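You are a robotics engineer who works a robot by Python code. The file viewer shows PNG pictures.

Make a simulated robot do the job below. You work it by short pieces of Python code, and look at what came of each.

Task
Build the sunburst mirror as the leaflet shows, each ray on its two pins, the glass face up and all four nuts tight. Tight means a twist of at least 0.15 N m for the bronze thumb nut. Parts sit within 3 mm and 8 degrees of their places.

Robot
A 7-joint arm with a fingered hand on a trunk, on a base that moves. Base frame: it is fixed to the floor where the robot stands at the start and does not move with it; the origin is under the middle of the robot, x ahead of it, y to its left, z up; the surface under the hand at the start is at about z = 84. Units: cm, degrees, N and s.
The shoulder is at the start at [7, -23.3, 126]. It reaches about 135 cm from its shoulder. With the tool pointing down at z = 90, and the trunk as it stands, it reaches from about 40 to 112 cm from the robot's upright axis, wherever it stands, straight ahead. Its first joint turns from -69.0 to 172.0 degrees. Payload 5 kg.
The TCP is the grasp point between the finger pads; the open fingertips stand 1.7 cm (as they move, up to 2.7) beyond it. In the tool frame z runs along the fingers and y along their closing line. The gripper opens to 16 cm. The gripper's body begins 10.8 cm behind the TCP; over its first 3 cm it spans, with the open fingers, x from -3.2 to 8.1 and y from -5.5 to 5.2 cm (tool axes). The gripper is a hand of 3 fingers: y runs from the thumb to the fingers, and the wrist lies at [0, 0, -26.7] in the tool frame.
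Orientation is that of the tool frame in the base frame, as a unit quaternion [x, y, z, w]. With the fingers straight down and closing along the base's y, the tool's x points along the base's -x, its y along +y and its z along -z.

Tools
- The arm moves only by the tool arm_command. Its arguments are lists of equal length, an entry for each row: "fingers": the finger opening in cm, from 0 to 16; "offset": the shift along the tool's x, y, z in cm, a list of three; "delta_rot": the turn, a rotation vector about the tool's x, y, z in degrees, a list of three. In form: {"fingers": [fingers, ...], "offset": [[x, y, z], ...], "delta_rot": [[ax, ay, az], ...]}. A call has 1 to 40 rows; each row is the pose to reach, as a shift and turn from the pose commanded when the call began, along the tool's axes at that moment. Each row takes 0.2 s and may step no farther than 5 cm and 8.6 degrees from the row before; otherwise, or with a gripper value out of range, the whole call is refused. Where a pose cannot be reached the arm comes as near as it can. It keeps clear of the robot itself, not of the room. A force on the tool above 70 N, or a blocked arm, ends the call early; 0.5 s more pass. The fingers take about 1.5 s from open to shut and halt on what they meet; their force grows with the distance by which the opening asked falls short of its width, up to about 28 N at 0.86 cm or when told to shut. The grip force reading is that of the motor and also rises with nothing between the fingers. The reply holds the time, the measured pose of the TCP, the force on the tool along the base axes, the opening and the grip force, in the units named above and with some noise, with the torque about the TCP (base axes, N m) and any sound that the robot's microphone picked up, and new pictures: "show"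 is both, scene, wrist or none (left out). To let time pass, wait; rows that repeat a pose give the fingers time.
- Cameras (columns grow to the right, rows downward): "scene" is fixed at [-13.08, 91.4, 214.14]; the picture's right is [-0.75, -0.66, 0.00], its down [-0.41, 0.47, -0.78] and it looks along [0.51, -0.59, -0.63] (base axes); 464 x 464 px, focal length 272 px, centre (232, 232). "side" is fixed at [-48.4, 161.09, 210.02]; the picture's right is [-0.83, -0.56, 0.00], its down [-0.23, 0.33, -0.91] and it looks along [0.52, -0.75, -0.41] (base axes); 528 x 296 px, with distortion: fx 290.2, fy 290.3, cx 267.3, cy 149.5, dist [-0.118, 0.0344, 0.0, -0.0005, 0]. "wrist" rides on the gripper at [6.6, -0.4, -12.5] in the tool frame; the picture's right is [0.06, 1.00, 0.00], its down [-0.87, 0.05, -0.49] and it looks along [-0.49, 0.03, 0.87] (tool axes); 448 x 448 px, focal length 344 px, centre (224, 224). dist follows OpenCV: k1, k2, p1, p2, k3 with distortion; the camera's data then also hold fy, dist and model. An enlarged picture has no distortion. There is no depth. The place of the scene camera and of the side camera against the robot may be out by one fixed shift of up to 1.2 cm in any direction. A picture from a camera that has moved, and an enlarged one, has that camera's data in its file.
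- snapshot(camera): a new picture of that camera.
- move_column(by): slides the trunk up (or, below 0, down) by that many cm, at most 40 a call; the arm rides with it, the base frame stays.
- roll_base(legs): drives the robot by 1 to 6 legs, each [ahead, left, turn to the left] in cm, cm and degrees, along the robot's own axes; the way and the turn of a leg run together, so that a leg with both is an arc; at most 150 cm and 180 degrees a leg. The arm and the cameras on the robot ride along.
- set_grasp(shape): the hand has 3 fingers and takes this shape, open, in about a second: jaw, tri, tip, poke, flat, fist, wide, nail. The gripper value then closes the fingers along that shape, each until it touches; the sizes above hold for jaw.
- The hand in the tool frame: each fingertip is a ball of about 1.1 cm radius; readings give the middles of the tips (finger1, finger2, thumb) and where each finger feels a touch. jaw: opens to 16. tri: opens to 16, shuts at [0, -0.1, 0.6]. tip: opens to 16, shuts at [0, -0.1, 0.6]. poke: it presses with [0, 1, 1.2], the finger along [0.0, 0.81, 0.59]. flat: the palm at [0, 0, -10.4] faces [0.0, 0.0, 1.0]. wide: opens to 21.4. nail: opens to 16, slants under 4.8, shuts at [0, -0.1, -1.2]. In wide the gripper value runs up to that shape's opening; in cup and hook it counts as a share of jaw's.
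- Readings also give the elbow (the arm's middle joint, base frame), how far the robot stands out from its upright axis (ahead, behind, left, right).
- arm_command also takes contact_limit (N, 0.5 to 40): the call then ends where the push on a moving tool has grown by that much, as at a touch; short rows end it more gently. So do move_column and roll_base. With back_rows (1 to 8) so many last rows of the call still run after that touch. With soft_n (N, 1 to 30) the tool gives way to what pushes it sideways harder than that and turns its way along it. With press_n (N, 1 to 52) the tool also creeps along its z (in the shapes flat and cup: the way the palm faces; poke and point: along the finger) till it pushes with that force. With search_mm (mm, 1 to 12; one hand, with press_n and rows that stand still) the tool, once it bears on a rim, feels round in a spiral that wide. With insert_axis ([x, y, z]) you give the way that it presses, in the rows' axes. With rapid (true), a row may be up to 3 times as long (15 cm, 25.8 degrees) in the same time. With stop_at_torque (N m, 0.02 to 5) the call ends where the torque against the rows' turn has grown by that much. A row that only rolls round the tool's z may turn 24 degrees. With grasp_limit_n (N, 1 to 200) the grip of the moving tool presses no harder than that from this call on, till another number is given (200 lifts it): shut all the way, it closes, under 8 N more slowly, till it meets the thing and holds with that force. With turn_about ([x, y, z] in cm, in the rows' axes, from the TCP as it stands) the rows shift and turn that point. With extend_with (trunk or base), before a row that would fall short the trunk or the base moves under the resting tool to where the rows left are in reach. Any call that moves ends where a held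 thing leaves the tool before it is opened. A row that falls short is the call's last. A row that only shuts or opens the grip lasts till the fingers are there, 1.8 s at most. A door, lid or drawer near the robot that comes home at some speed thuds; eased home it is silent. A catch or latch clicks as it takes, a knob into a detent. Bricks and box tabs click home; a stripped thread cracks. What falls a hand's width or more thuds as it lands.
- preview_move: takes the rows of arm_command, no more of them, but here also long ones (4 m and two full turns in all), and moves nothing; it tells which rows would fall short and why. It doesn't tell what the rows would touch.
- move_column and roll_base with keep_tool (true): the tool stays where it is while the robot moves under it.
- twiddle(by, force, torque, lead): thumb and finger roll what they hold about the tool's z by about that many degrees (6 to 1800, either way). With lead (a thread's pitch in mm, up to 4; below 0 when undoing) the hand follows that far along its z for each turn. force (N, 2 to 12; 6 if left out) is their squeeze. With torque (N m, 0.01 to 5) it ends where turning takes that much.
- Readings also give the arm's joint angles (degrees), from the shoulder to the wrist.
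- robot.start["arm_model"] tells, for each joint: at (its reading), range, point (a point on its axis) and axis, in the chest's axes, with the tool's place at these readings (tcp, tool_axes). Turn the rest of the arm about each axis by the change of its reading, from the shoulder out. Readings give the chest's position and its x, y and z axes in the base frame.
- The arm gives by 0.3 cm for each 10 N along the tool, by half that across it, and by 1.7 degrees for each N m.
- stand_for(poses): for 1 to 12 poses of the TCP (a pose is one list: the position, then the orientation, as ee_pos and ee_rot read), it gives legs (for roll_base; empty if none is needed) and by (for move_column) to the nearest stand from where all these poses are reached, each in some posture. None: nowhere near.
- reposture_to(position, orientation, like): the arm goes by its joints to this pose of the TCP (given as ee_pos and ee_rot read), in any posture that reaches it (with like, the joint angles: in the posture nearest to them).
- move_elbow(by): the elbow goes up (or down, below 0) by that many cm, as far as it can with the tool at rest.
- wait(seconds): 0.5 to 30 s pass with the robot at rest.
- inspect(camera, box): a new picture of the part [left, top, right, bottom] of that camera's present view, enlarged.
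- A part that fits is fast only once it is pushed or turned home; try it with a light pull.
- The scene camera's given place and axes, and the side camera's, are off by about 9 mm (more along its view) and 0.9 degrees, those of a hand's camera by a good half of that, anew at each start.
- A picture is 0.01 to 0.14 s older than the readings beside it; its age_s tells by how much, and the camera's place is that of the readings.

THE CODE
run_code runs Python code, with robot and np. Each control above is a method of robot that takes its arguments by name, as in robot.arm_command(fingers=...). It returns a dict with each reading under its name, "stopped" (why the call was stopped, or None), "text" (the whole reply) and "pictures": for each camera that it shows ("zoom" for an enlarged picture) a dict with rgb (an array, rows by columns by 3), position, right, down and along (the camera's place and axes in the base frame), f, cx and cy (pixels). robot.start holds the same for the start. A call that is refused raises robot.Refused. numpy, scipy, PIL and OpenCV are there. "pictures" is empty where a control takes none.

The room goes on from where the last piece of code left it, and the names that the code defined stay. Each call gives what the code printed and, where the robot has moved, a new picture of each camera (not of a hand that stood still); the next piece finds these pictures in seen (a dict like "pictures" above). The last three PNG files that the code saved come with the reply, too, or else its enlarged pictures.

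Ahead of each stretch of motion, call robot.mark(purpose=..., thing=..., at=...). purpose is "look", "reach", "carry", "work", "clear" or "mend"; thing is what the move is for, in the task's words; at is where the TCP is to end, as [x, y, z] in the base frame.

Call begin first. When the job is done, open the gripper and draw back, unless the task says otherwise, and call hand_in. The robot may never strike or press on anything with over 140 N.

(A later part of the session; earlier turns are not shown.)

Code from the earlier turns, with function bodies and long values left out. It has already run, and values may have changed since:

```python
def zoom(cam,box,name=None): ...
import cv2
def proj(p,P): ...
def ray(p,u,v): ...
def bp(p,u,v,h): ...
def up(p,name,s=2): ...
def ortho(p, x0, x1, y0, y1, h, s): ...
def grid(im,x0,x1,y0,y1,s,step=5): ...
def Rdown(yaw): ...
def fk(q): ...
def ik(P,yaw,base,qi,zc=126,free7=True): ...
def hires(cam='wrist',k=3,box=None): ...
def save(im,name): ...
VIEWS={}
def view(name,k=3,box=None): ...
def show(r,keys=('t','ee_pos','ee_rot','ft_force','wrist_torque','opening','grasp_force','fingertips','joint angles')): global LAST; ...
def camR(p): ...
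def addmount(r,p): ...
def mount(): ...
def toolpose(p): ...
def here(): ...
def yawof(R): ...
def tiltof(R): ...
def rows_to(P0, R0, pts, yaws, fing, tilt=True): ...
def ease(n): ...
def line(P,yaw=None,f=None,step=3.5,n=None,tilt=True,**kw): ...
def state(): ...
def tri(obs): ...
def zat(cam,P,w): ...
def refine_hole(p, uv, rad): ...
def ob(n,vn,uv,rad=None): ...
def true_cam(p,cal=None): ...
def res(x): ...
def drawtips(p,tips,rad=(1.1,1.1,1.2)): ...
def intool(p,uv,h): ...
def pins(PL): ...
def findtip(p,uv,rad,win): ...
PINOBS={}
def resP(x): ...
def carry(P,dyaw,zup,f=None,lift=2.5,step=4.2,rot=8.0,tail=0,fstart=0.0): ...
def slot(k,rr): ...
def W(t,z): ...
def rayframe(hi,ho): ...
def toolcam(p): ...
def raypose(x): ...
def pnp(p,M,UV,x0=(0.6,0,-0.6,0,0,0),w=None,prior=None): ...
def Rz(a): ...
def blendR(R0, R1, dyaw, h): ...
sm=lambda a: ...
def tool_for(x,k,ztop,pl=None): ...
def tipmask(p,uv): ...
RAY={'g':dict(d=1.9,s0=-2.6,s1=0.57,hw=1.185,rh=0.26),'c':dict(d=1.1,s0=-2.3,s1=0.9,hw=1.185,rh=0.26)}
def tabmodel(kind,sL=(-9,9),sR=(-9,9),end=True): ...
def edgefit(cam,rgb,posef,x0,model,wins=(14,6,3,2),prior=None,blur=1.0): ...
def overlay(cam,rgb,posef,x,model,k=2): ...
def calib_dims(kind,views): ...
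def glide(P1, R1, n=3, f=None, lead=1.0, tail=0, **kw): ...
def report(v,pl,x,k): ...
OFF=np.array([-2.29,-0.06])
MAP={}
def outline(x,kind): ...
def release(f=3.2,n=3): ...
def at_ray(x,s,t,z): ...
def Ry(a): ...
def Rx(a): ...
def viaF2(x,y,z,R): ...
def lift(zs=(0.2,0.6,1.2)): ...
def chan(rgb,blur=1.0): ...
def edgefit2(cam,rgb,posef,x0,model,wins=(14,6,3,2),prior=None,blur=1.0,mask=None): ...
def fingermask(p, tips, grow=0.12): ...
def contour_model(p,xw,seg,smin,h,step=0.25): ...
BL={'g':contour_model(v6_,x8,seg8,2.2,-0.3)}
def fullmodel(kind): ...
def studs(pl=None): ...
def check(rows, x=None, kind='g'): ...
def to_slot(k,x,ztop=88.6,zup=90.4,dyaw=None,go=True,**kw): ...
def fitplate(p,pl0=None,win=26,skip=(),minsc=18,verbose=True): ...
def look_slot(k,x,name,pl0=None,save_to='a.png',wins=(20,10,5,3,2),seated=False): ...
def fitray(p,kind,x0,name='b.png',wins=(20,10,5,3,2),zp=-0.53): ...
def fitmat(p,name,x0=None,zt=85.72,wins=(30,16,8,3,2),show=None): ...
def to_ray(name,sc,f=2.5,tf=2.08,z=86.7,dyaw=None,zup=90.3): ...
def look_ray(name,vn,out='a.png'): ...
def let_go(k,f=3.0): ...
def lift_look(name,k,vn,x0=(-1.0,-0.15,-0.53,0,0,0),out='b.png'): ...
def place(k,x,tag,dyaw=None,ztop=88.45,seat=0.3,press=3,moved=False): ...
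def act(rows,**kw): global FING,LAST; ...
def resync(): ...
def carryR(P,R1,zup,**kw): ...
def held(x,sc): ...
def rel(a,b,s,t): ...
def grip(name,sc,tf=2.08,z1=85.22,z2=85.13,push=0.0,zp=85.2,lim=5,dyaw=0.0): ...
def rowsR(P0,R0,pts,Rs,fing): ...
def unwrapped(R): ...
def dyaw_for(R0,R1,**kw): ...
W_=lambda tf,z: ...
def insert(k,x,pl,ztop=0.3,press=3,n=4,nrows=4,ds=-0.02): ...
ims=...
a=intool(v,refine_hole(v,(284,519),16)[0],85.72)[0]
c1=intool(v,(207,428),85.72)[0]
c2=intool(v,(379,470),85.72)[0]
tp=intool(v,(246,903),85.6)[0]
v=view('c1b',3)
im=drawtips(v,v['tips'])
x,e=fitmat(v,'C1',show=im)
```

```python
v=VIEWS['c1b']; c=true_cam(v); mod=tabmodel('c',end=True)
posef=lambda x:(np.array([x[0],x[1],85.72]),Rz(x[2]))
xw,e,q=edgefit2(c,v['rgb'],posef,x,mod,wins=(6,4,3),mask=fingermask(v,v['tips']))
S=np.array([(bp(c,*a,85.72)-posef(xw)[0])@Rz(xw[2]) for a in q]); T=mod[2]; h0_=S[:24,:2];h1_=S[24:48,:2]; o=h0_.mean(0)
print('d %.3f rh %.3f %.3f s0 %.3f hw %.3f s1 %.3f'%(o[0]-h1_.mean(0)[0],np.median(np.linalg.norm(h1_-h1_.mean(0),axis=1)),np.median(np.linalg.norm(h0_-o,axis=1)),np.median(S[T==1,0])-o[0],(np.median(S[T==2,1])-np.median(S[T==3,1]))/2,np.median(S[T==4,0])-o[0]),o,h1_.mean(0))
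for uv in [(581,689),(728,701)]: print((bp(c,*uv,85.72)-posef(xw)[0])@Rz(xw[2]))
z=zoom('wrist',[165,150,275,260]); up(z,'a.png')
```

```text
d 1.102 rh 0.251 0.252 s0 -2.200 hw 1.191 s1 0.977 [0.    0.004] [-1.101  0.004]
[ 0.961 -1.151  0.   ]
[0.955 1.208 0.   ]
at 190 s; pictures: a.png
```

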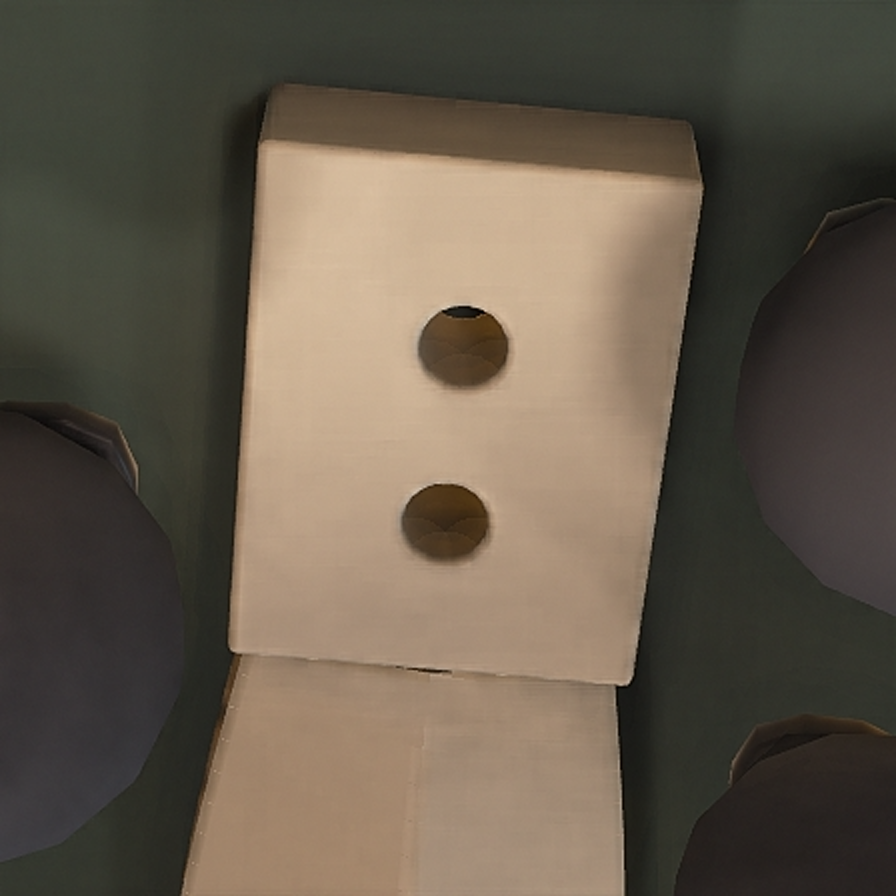

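```python
RAY['c'].update(rh=0.252,hw=1.19)
MAP['C1'],e=fitmat(v,'C1',x,wins=(6,3,2))
f=cv2.GaussianBlur(v['rgb'].astype(np.float32),(0,0),0.8); seg=(f[...,0]>f[...,1]*1.05)&(f[...,0]>110); seg[1050:]=False; seg[:,:500]=False
BL['c']=contour_model(v,MAP['C1'],seg,1.6,-0.25,step=0.2); print(BL['c'][0][::5,:2].round(2).tolist())
def tabmodel_end(kind): return tabmodel(kind,end=(kind=='g'))
r=grip('C1',-0.6,tf=2.2,z1=85.13,z2=85.08)
vg=view('c1c',3,[75,75,375,400]); fitray(vg,'c',[-0.6,-0.1,-0.62,0,0,0],'a.png',zp=-0.62)
xr=lift_look('C1',1,'c1d',(-0.6,-0.15,-0.53,0,0,0),out='c.png')
if held(xr,-0.6) and xr[2]<-0.42:
    r=to_slot(1,xr,ztop=88.45)
    pl,xr,d,e=look_slot(1,xr,'c1h',None,'b.png')
```

```text
C1 [68.54 48.19  5.38] moved [-0.16 -0.02 -1.12] med err 0.05 n 102
[[1.63, -1.19], [2.61, -1.35], [3.62, -1.45], [4.61, -1.43], [5.58, -1.23], [6.41, -0.68], [6.63, 0.17], [6.07, 0.97], [5.16, 1.34], [4.16, 1.45], [3.16, 1.41], [2.16, 1.28]]
t 192.5 stop None P [67.98 47.99 85.23] yaw 5.11 tilt [-0.08 -0.13] F [1.6, 0.0, 4.2] T [-0.03, -0.01, -0.04] open 1.75 gf 5.4 q [105.1, 15.5, -115.7, 105.9, -65.7, 8.0, 93.7]
   tips [[1.51, 1.86, -1.25], [-1.49, 1.88, -1.18], [-0.05, -2.04, -1.26]] {'mean force': [0.69, 0.68, 3.02], 'touch': [[1.47, 1.14, -0.58], [-1.5, 1.18, -0.62], [-0.06, -1.25, -0.48]]}
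ray [-0.615 -0.081 -0.588  0.214  0.259  0.   ] med err tab 0.24 blade 0.26 n 121
t 193.5 stop None P [68.05 48.12 86.32] yaw 5.07 tilt [-0.08 -0.19] F [0.2, 0.4, -0.1] T [-0.02, 0.0, 0.02] open 1.68 gf 5.0 q [105.7, 15.7, -115.2, 106.2, -66.2, 8.7, 93.8]
   tips [[1.52, 1.86, -1.16], [-1.47, 1.84, -1.16], [-0.05, -2.04, -1.26]] {'touch': [[1.28, 1.11, -0.34], [-1.48, 1.16, -0.27], [0.09, -1.3, -0.17]]}
ray [-0.628 -0.081 -0.497  0.675  0.434  0.   ] med err tab 0.21 blade 0.46 n 120
11 rows; stud gap 0.86 ; every row is in reach
t 196.1 stop None P [77.78 25.78 88.11] yaw 38.70 tilt [0.48 0.05] F [-0.7, -0.2, 0.2] T [-0.03, 0.01, 0.0] open 1.68 gf 5.2 q [112.7, 34.1, -126.0, 106.7, -63.1, 10.7, 40.7]
   tips [[1.52, 1.86, -1.16], [-1.47, 1.84, -1.16], [-0.05, -2.04, -1.26]] {'touch': [[1.17, 1.05, -0.38], [-1.37, 1.08, -0.3], [0.15, -1.32, -0.21]]}
plate [70.735 19.98  16.925 86.972] n 7 / 7 rms 0.43
ray [-0.655 -0.086 -0.463  0.756  0.466  0.   ] med err tab 0.25 blade 0.43 n 117
ray 1 vs pin: ds 0.019 dt -0.081 top above pin tip 1.603 | yaw 0.0 pitch 0.1 roll -0.3
at 196 s; pictures: scene, wrist, side, a.png, c.png, b.png
```

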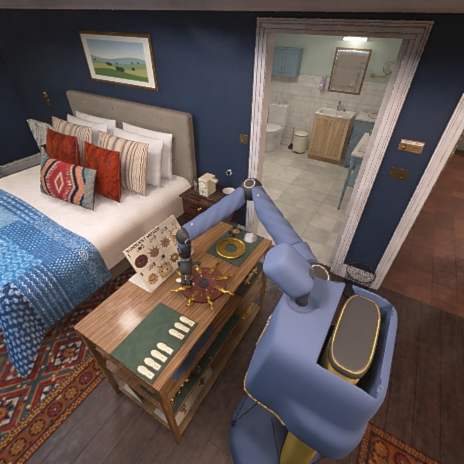

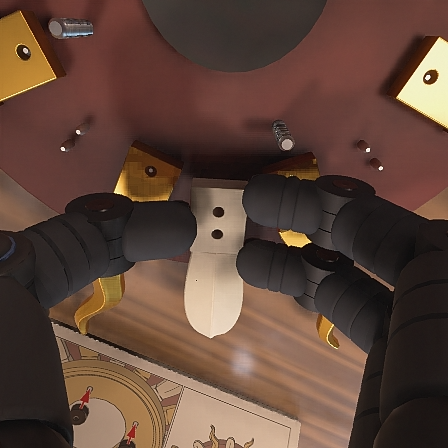

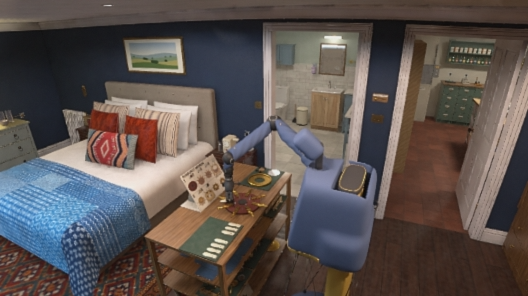

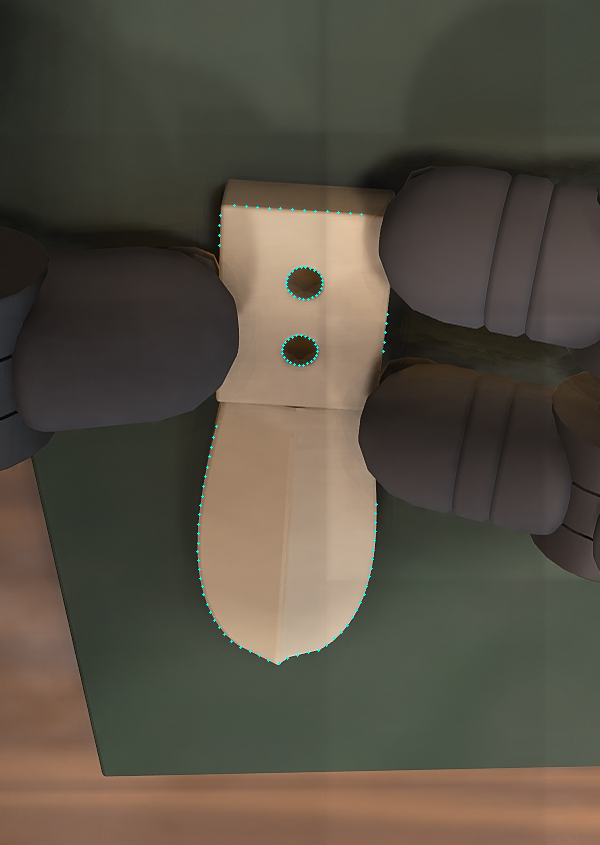

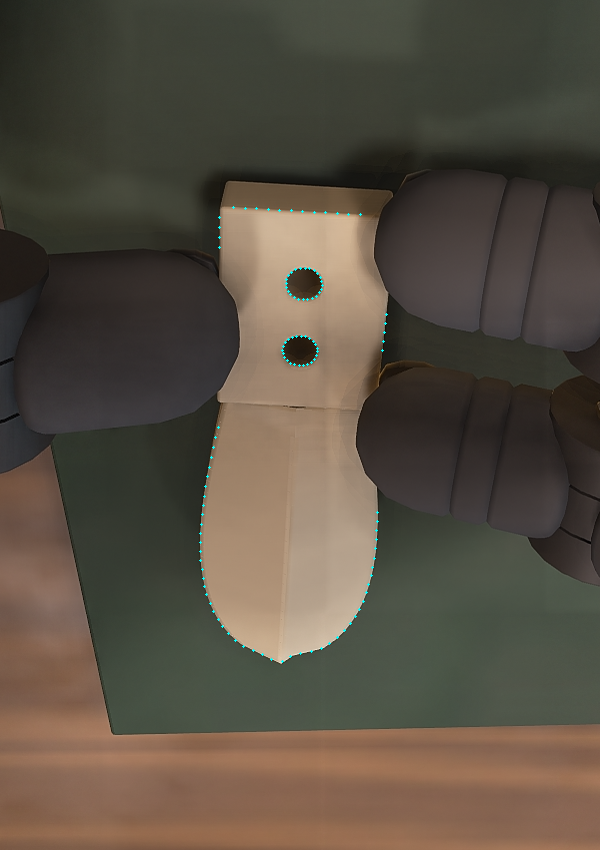

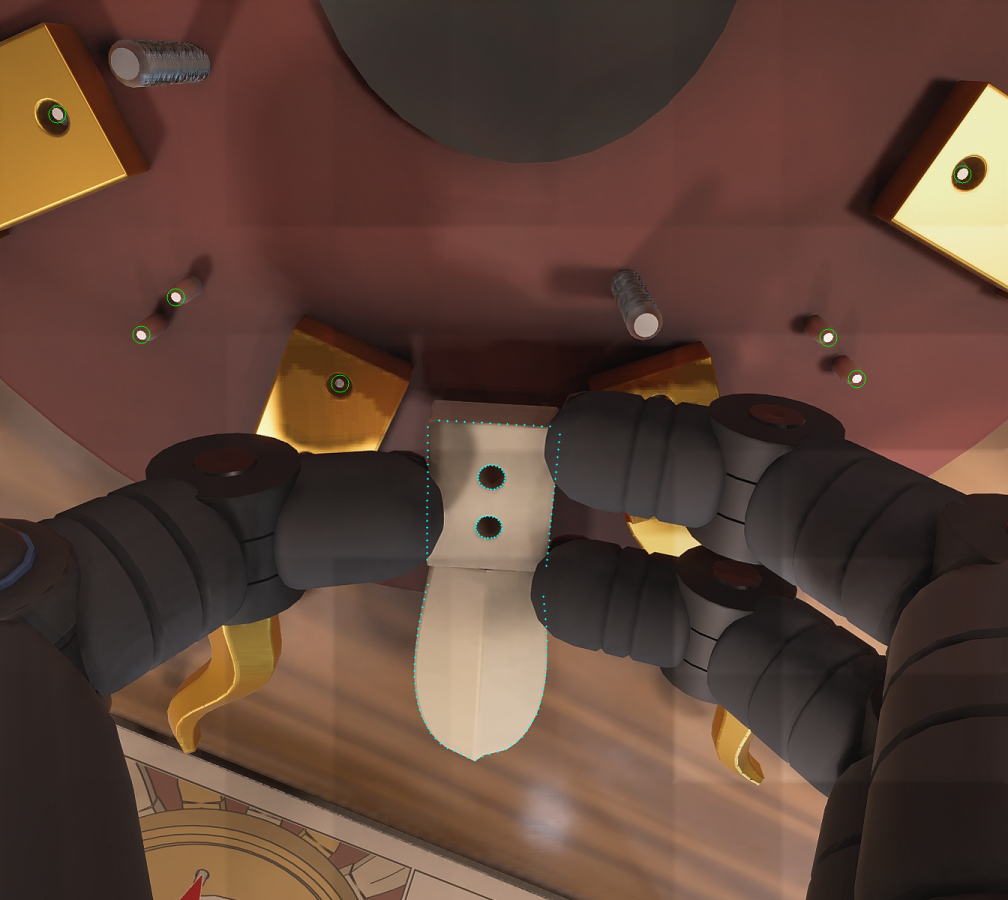

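```python
r=insert(1,xr,pl,ztop=0.52,press=0,n=4)
pl,x4,d,e=look_slot(1,xr,'c1s',pl,'b.png',seated=False,wins=(10,5,3,2))
z=zoom('wrist',[170,160,270,260]); up(z,'c.png')
if d[2]<0.75 and np.hypot(d[0],d[1])<0.12:
    r=let_go(1,2.6); state()
    v=view('c1r',3); pl,good=fitplate(v,pl); x5=fitray(v,'c',x4+[0,0,0.7,0,0,0],'a.png',zp=x4[2]+0.75); report(v,pl,x5,1)
```

```text
t 197.3 stop None P [77.83 25.61 86.99] yaw 38.54 tilt [0.16 0.33] F [-1.1, -1.0, 0.1] T [0.0, 0.03, -0.01] open 1.67 gf 5.2 q [111.7, 34.2, -126.0, 106.3, -62.5, 10.5, 40.4]
   tips [[1.52, 1.86, -1.16], [-1.47, 1.84, -1.16], [-0.05, -2.04, -1.26]] {'touch': [[1.31, 1.08, -0.28], [-1.44, 1.1, -0.19], [0.12, -1.34, -0.15]]}
plate [70.8   19.709 16.82  86.883] n 6 / 6 rms 0.41
ray [-0.622 -0.083 -0.466  0.763  1.558  0.   ] med err tab 0.24 blade 0.27 n 120
ray 1 vs pin: ds 0.035 dt 0.015 top above pin tip 0.578 | yaw -0.0 pitch 1.2 roll 0.2
t 199.0 stop None P [77.83 25.69 87.27] yaw 38.63 tilt [0.12 0.43] F [-1.1, 0.1, -0.4] T [0.0, -0.02, -0.01] open 2.52 gf 0.0 q [111.9, 34.3, -125.8, 106.4, -62.7, 10.6, 40.4]
   tips [[1.49, 2.35, -1.22], [-1.46, 2.26, -1.17], [-0.03, -2.41, -1.32]] {}
plate [70.824 19.802 16.873 86.86 ] n 8 / 8 rms 0.57
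ray [-0.645 -0.131  0.309  0.566  0.401  0.   ] med err tab 0.23 blade 0.51 n 151
ray 1 vs pin: ds 0.037 dt -0.034 top above pin tip 0.100 | yaw -0.2 pitch 0.0 roll 0.3
at 199 s; pictures: scene, wrist, side, b.png, c.png, a.png
```

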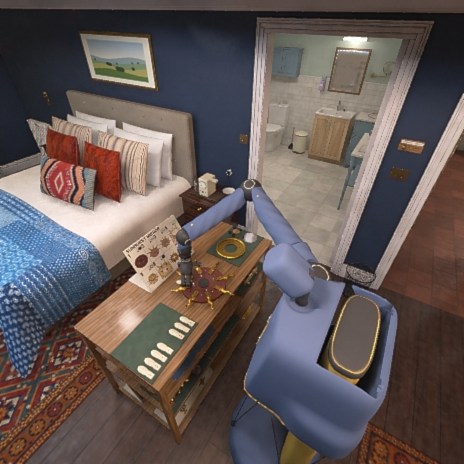

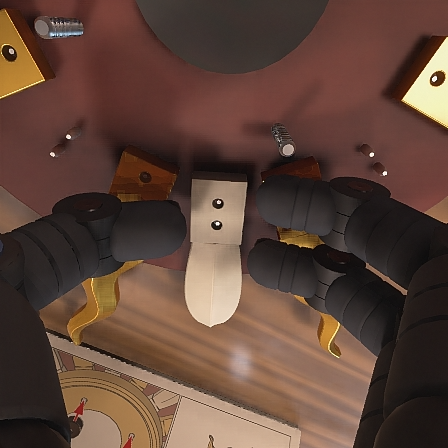

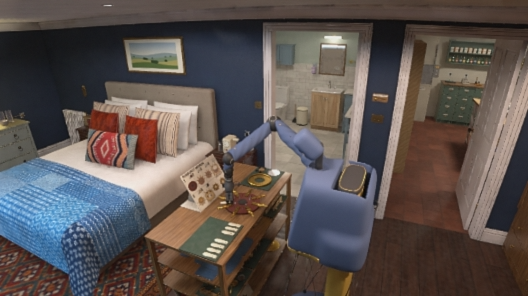

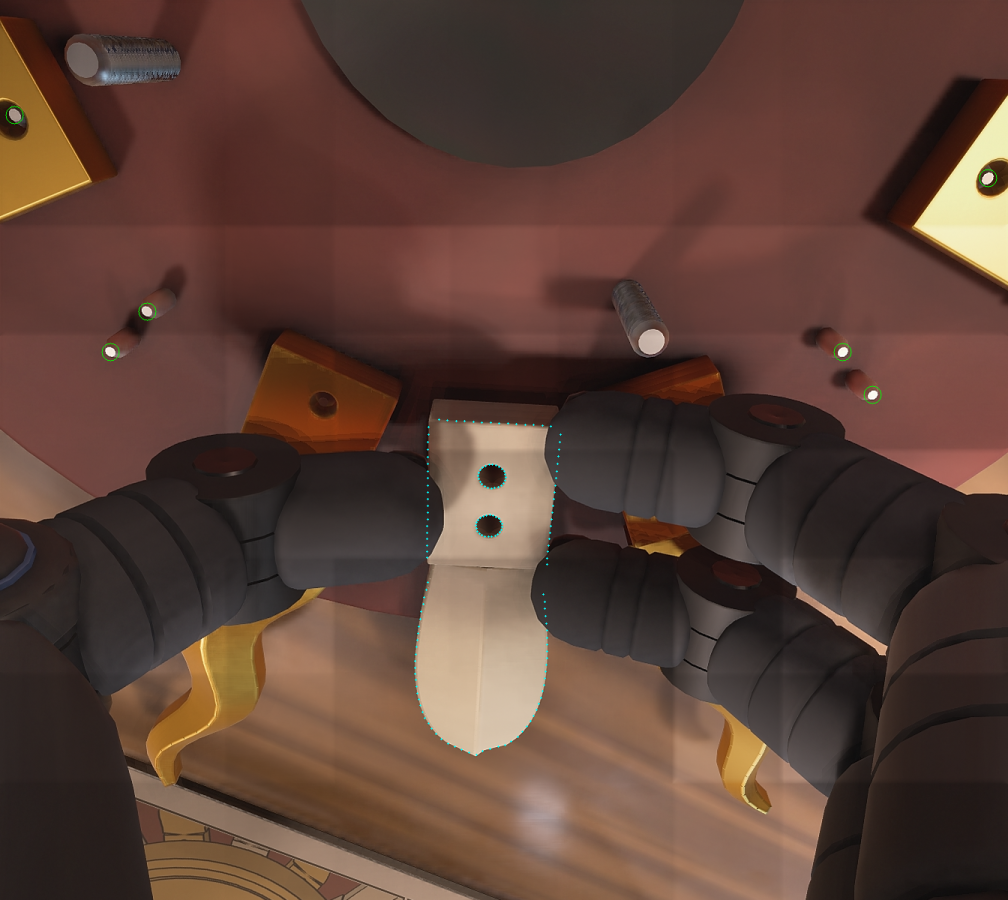

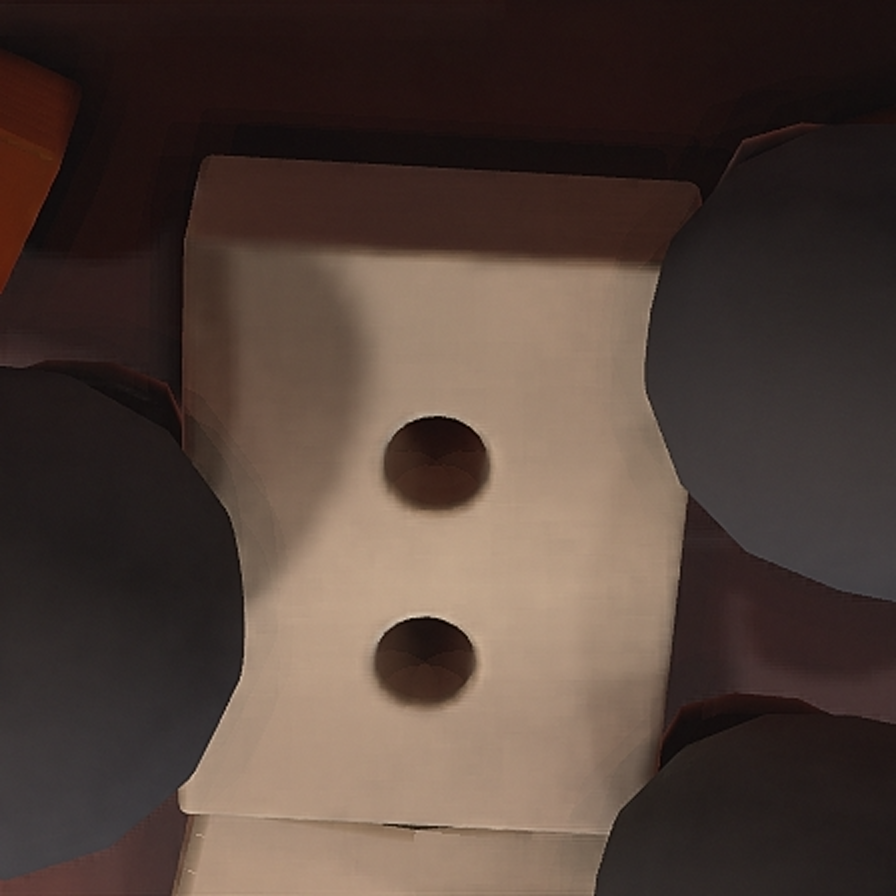

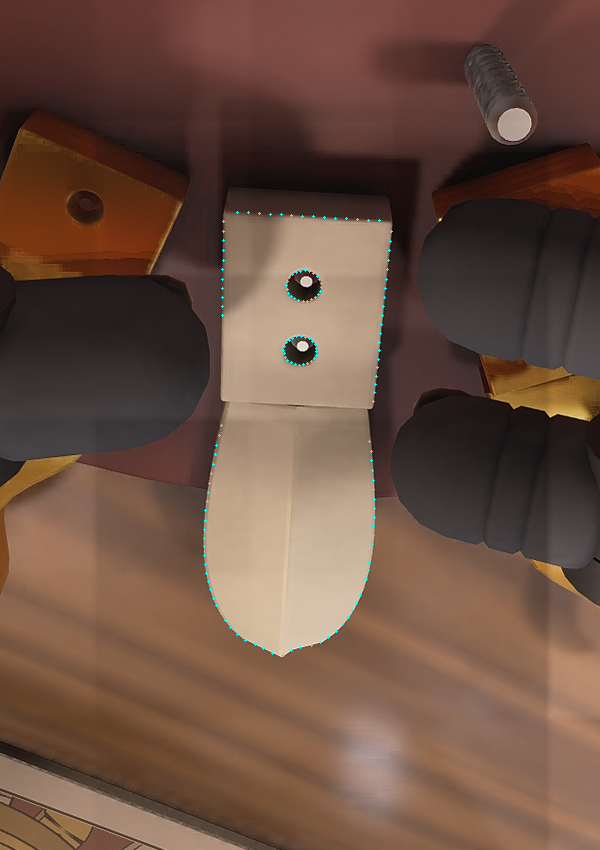

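```python
def scene_check(names,out='a.png'):
    SM=hires('scene',6,[118,300,200,390]); c=dict(SM); c['position']=SM['position']+np.r_[OFF,0.72]
    o=ortho(c,46,66,38,80,85.72,24); im=grid(o,46,66,38,80,24,2); res={}
    for n in names:
        mod=tabmodel('c',end=False); k=np.isin(mod[2],(0,3)); mod=tuple(a[k] for a in mod)
        x,e,q=edgefit2(c,SM['rgb'],lambda x:(np.array([x[0],x[1],85.72]),Rz(x[2])),MAP[n],mod,wins=(3,2),blur=0.7)
        res[n]=(x-MAP[n]).round(2); q=outline(MAP[n],'c'); cv2.polylines(im,[np.round(np.c_[(80-q[:,1])*24,(66-q[:,0])*24]).astype(np.int32)],True,(255,0,0),1)
    print(res); save(im,out)
scene_check(['C2','C3','C4','C5','C6','C7','C8'])
```

```text
{'C2': array([0.02, 0.08, 1.19]), 'C3': array([ 0.01,  0.07, -0.97]), 'C4': array([-0.02,  0.07, -0.94]), 'C5': array([0.04, 0.09, 1.28]), 'C6': array([-0.02,  0.09,  1.65]), 'C7': array([-0.  ,  0.09, -0.97]), 'C8': array([ 0.03,  0.09, -0.87])}
at 199 s; pictures: a.png
```

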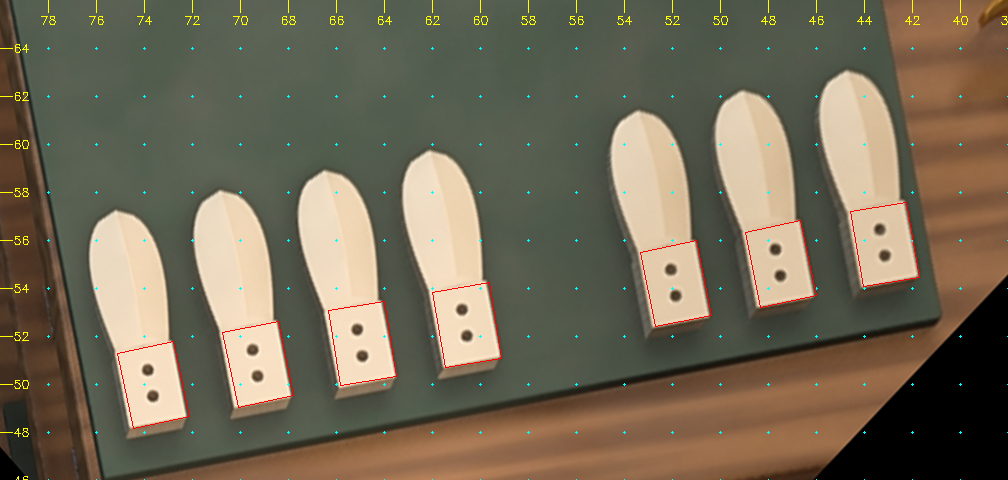

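```python
for n in ['C2','C3','C4','C5','C6','C7','C8']: MAP[n][2]=11.3
def cream(name,k,tf=2.08,z1=85.2,z2=85.08,f=2.5,skip_reach=False):
    tag=name.lower(); sc=-0.6
    if not skip_reach:
        r=to_ray(name,sc,tf=tf,f=f)
        if r is None or r['stopped']: return False
    x,e=look_ray(name,tag+'a','c.png')
    if e>0.6 or np.hypot(*(np.array(x)-MAP[name])[:2])>0.7: print('not where expected'); return False
    MAP[name]=x
    r=grip(name,sc,tf=tf,z1=z1,z2=z2); xr=lift_look(name,k,tag+'b',(sc,-0.12,-0.5,0,0,0),out=None)
    globals()['xr']=xr
    if not(held(xr,sc) and xr[2]<-0.38): print('poor hold'); save(VIEWS[tag+'b'],'b.png'); return False
    return cream_place(k,xr,tag)
def cream_place(k,xr,tag,moved=False):
    if not moved:
        r=to_slot(k,xr,ztop=88.4,zup=90.6)
        if r is None or r['stopped']: return False
    pl,xr,d,e=look_slot(k,xr,tag+'h',None,'b.png'); globals().update(xr=xr,pl=pl)
    if len(PINOBS[tag+'h'])<4: print('too few pins'); return False
    if np.hypot(d[0],d[1])>0.17 or abs(e[0])>2 or abs(e[1])>2.5:
        P1,R1=tool_for(xr,k,pl['z']+1.25,pl); r=glide(P1,R1,2); state()
        pl,xr,d,e=look_slot(k,xr,tag+'i',pl,'b.png',wins=(6,3,2)); globals().update(xr=xr,pl=pl)
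        if np.hypot(d[0],d[1])>0.15: return False
    r=insert(k,xr,pl,ztop=0.52,press=0,n=4)
    pl,x4,d,e=look_slot(k,xr,tag+'s',pl,'b.png',wins=(10,5,3,2)); globals().update(xr=x4,pl=pl)
    if d[2]>0.75 or np.hypot(d[0],d[1])>0.13: print('not on the pins'); return False
    r=let_go(k,2.5); state()
    v=view(tag+'r',3); pl,good=fitplate(v,pl); x5=fitray(v,'c',x4+[0,0,0.7,0,0,0],'a.png',zp=x4[2]+0.75); d,e=report(v,pl,x5,k)
    return d[2]<0.25 and np.hypot(d[0],d[1])<0.12
print(cream('C2',3))
```

```text
12 rows; stud gap 0.62 ; every row is in reach
t 201.6 stop None P [55.93 42.99 86.68] yaw 11.43 tilt [-0.07 -0.18] F [-0.1, -0.7, 0.1] T [-0.03, -0.02, 0.0] open 2.58 gf 0.1 q [108.4, 18.5, -115.5, 124.4, -64.8, 3.7, 101.4]
   tips [[1.49, 2.35, -1.22], [-1.46, 2.26, -1.17], [-0.03, -2.4, -1.31]] {}
C2 [56.73 43.27 11.76] moved [0.29 0.02 0.46] med err 0.24 n 102
t 204.2 stop None P [56.09 42.89 85.25] yaw 11.39 tilt [ 0.02 -0.22] F [0.3, -0.9, 4.2] T [-0.05, 0.0, 0.05] open 1.81 gf 4.7 q [107.1, 18.5, -116.2, 123.7, -64.5, 2.4, 100.6]
   tips [[1.46, 1.82, -1.23], [-1.53, 1.9, -1.14], [-0.03, -2.11, -1.29]] {'mean force': [0.6, -1.32, 4.08], 'touch': [[1.47, 1.11, -0.57], [-1.61, 1.19, -0.41], [0.37, -1.32, -0.46]]}
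t 205.4 stop None P [56.24 43.03 86.31] yaw 11.40 tilt [ 0.02 -0.2 ] F [-0.8, -0.1, 0.1] T [0.0, 0.01, 0.02] open 1.72 gf 4.9 q [107.8, 18.8, -115.5, 124.1, -64.9, 3.2, 100.9]
   tips [[1.46, 1.82, -1.23], [-1.53, 1.9, -1.14], [-0.03, -2.11, -1.29]] {'touch': [[1.29, 1.09, -0.43], [-1.64, 1.16, -0.32], [0.3, -1.28, -0.2]]}
ray [-0.594 -0.057 -0.508  0.796  0.101  0.   ] med err tab 0.24 blade 0.29 n 121
13 rows; stud gap 1.63 ; every row is in reach
t 208.4 stop None P [71.66 28.96 87.83] yaw 83.70 tilt [0.06 0.34] F [0.0, -0.2, 0.0] T [0.0, -0.03, 0.03] open 1.71 gf 5.2 q [114.8, 31.8, -127.3, 114.2, -60.2, 9.5, 4.5]
   tips [[1.46, 1.82, -1.23], [-1.53, 1.9, -1.14], [-0.03, -2.11, -1.29]] {'touch': [[1.29, 1.15, -0.38], [-1.48, 1.11, -0.27], [0.21, -1.33, -0.29]]}
plate [70.831 19.912 16.937 86.82 ] n 7 / 7 rms 0.72
ray [-0.636 -0.057 -0.432  0.616 -0.189  0.   ] med err tab 0.26 blade 0.47 n 121
ray 3 vs pin: ds -0.038 dt -0.014 top above pin tip 1.448 | yaw -0.1 pitch -0.5 roll -0.0
t 209.7 stop None P [71.73 29.   86.97] yaw 83.64 tilt [ 0.08 -0.32] F [-2.4, -0.1, 1.5] T [0.03, -0.03, -0.01] open 1.71 gf 5.8 q [114.0, 31.1, -127.5, 113.6, -60.3, 9.1, 4.5]
   tips [[1.47, 1.88, -1.25], [-1.53, 1.9, -1.14], [-0.03, -2.11, -1.29]] {'touch': [[1.29, 1.14, -0.36], [-1.49, 1.15, -0.32], [0.26, -1.15, -0.3]]}
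plate [70.855 19.859 16.91  86.846] n 6 / 6 rms 0.70
ray [-0.604 -0.044 -0.482  0.606 -0.017  0.   ] med err tab 0.25 blade 0.25 n 121
ray 3 vs pin: ds 0.031 dt -0.035 top above pin tip 0.600 | yaw -0.2 pitch 0.3 roll -0.1
t 211.4 stop None P [71.82 28.96 87.22] yaw 83.66 tilt [ 0.09 -0.3 ] F [-0.6, 0.0, -0.4] T [-0.01, 0.02, -0.01] open 2.47 gf 0.1 q [114.2, 31.3, -127.4, 113.7, -60.5, 9.2, 4.5]
   tips [[1.45, 2.33, -1.16], [-1.54, 2.31, -1.25], [0.01, -2.5, -1.36]] {}
plate [70.904 19.902 16.949 86.809] n 8 / 8 rms 0.80
ray [-0.675  0.015  0.262  1.091 -0.17   0.   ] med err tab 0.24 blade 0.45 n 154
ray 3 vs pin: ds 0.026 dt -0.032 top above pin tip 0.145 | yaw 0.3 pitch 0.1 roll -0.1
True
at 211 s; pictures: scene, wrist, side, c.png, b.png, a.png
```

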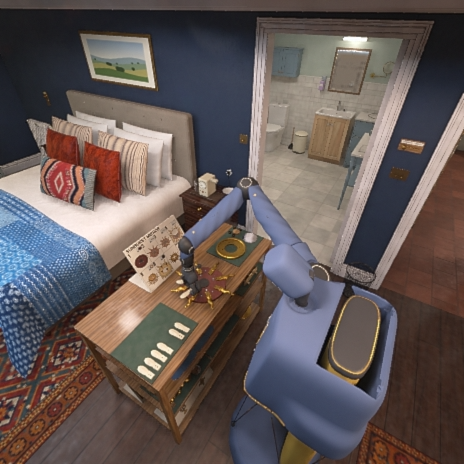

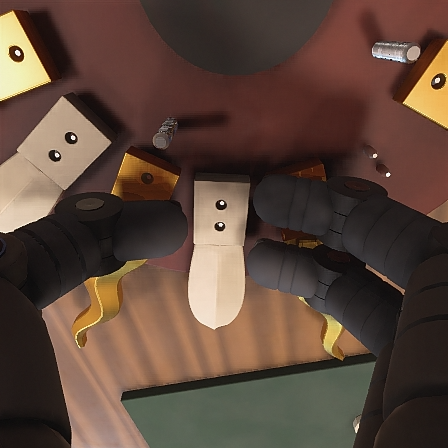

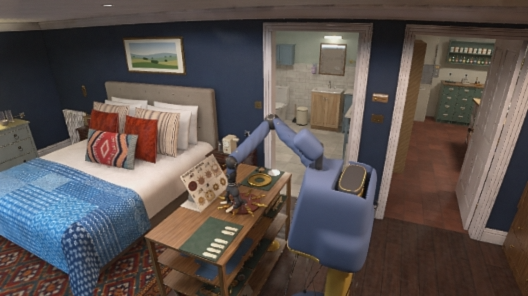

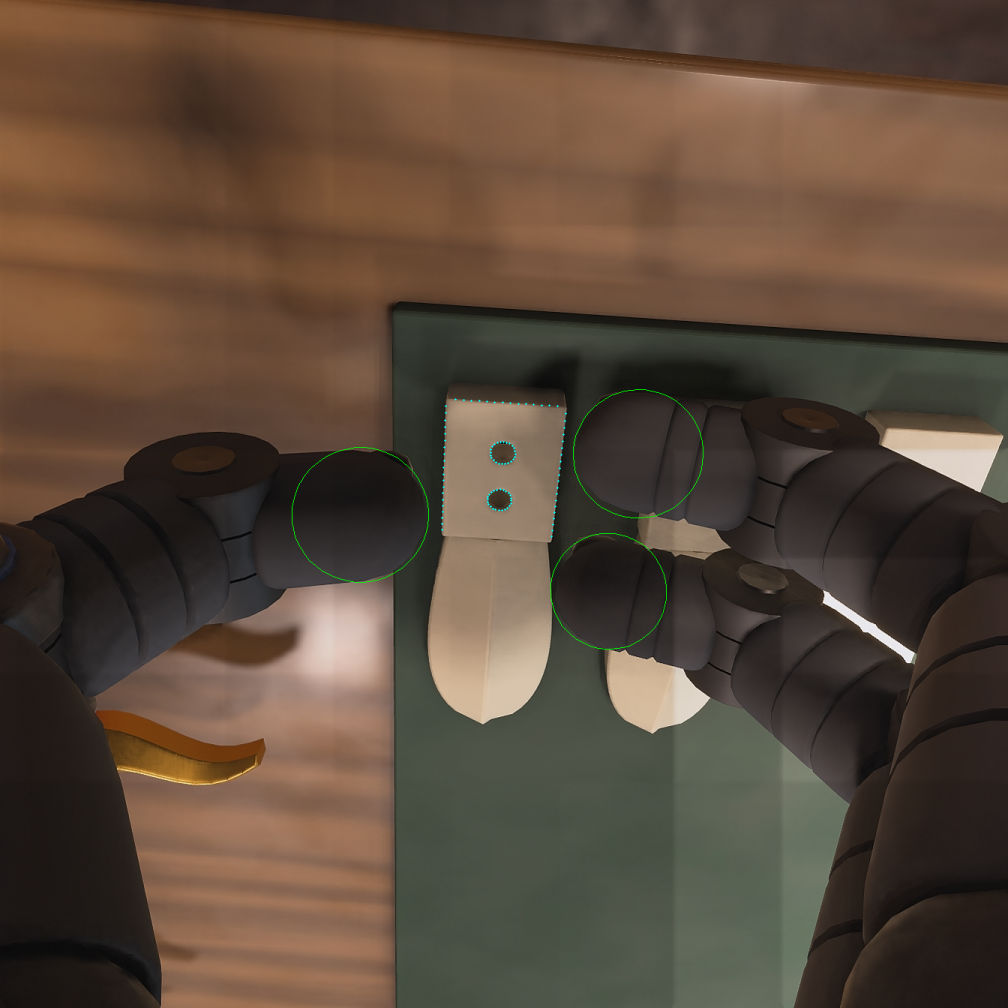

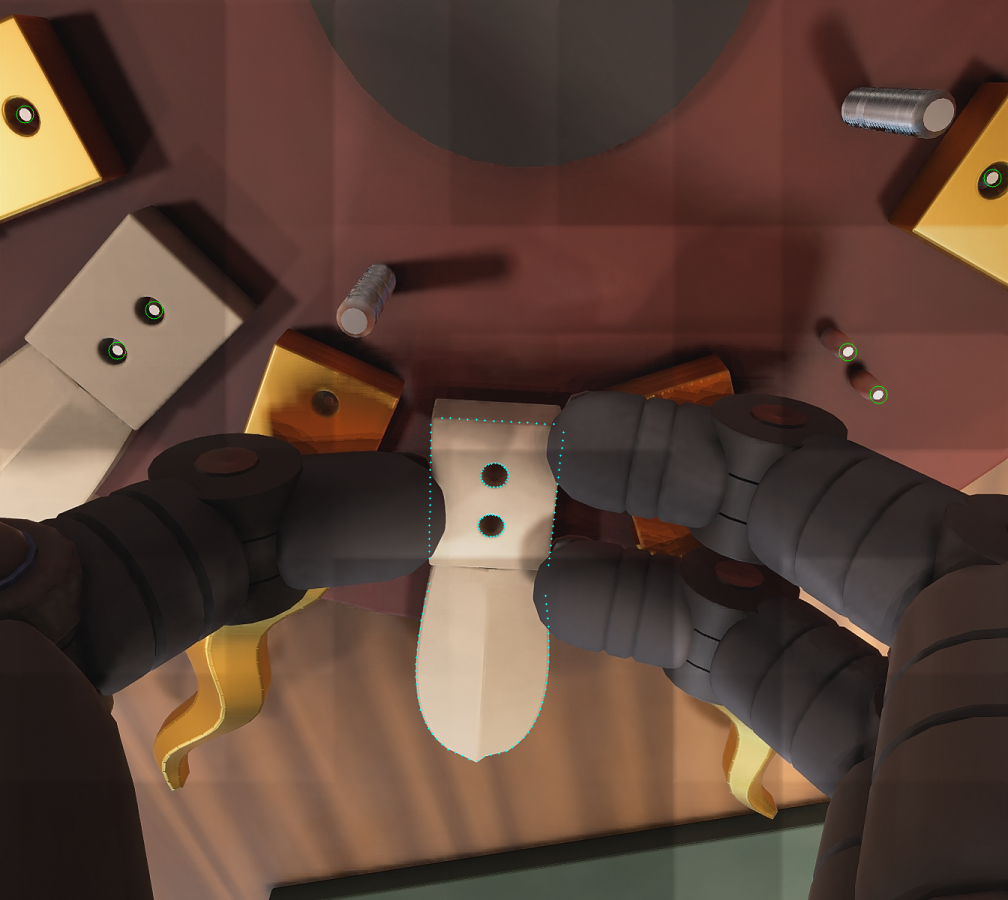

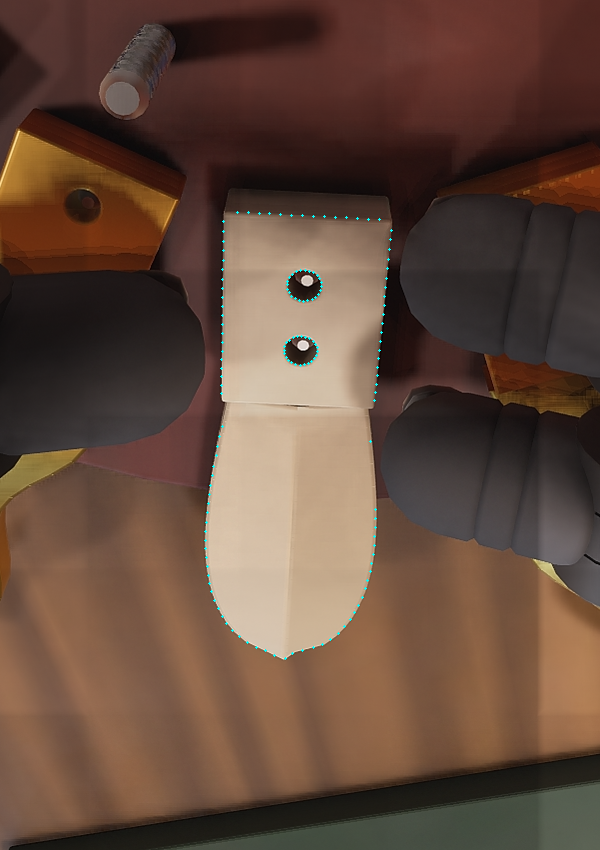

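```python
print(cream('C3',5))
```

```text
13 rows; stud gap 2.03 ; every row is in reach
t 214.2 stop None P [55.03 47.4  86.79] yaw 11.37 tilt [0.16 0.03] F [0.1, 0.1, -0.6] T [0.01, 0.04, -0.05] open 2.47 gf 0.0 q [106.9, 14.4, -113.4, 121.7, -65.7, 3.9, 103.5]
   tips [[1.45, 2.33, -1.16], [-1.54, 2.31, -1.25], [0.01, -2.5, -1.36]] {}
C3 [55.84 47.69 11.58] moved [0.23 0.07 0.28] med err 0.52 n 102
t 216.6 stop None P [55.52 47.38 85.26] yaw 11.45 tilt [-0.27 -0.02] F [-0.8, -2.0, 7.2] T [0.02, -0.06, 0.02] open 1.79 gf 4.9 q [106.2, 14.1, -114.6, 120.8, -64.7, 3.5, 102.5]
   tips [[1.44, 1.82, -1.26], [-1.49, 1.89, -1.25], [-0.02, -2.19, -1.31]] {'mean force': [-0.86, -1.28, 6.87], 'touch': [[1.5, 1.12, -0.67], [-1.63, 1.3, -0.47], [0.19, -1.3, -0.35]]}
t 217.7 stop None P [55.33 47.18 86.13] yaw 11.41 tilt [-0.32 -0.1 ] F [0.3, -0.2, 0.2] T [0.03, 0.03, 0.02] open 1.69 gf 4.9 q [106.8, 14.4, -114.0, 121.1, -65.1, 4.3, 102.8]
   tips [[1.53, 1.96, -1.12], [-1.49, 1.89, -1.25], [-0.02, -2.19, -1.31]] {'touch': [[1.38, 1.1, -0.39], [-1.91, 1.23, -0.33], [0.16, -1.34, -0.2]]}
ray [-0.464 -0.061 -0.496  0.475  1.153  0.   ] med err tab 0.25 blade 0.23 n 125
18 rows; stud gap 0.77 ; every row is in reach
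t 221.6 stop None P [65.11 27.05 87.8 ] yaw 129.01 tilt [-0.71  0.51] F [0.2, -0.7, 0.0] T [0.0, -0.02, 0.01] open 1.61 gf 5.2 q [114.5, 35.6, -125.3, 123.1, -62.0, 6.3, -36.2]
   tips [[1.5, 1.82, -1.14], [-1.54, 1.79, -1.26], [-0.02, -2.19, -1.31]] {'touch': [[1.52, 1.16, -0.1], [-1.62, 1.05, -0.15], [-0.14, -1.36, -0.2]]}
plate [71.015 19.93  16.984 86.809] n 7 / 7 rms 0.65
ray [-0.486 -0.073 -0.422 -0.107  0.24   0.   ] med err tab 0.25 blade 0.26 n 122
ray 5 vs pin: ds -0.024 dt -0.048 top above pin tip 1.421 | yaw -0.6 pitch -0.6 roll 0.2
t 222.9 stop None P [64.94 26.88 87.11] yaw 129.41 tilt [-0.05  0.51] F [-1.9, 1.5, 0.8] T [0.03, 0.03, -0.01] open 1.6 gf 5.0 q [113.9, 35.6, -125.6, 123.3, -61.7, 4.8, -36.5]
   tips [[1.5, 1.82, -1.14], [-1.54, 1.79, -1.26], [-0.02, -2.19, -1.31]] {'touch': [[1.43, 1.16, -0.16], [-1.58, 1.11, -0.23], [-0.29, -1.29, -0.23]]}
plate [70.862 19.843 16.888 86.959] n 7 / 7 rms 0.57
ray [-0.48  -0.11  -0.455 -0.102 -1.226  0.   ] med err tab 0.24 blade 0.26 n 123
ray 5 vs pin: ds -0.078 dt 0.006 top above pin tip 0.607 | yaw -0.1 pitch -1.7 roll -0.3
t 224.8 stop None P [64.8  26.99 87.2 ] yaw 129.42 tilt [-0.05  0.61] F [0.0, 0.2, -0.4] T [0.03, -0.02, 0.04] open 2.44 gf 0.1 q [114.1, 35.6, -125.4, 123.5, -61.9, 5.0, -36.4]
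   tips [[1.47, 2.3, -1.06], [-1.52, 2.29, -1.22], [-0.01, -2.35, -1.28]] {}
plate [70.783 19.965 16.923 86.751] n 9 / 9 rms 0.73
ray [-0.525 -0.179  0.348  0.261  0.346  0.   ] med err tab 0.24 blade 0.49 n 150
ray 5 vs pin: ds 0.001 dt -0.019 top above pin tip 0.102 | yaw 0.3 pitch -0.2 roll -0.3
True
at 225 s; pictures: scene, wrist, side, c.png, b.png, a.png
```

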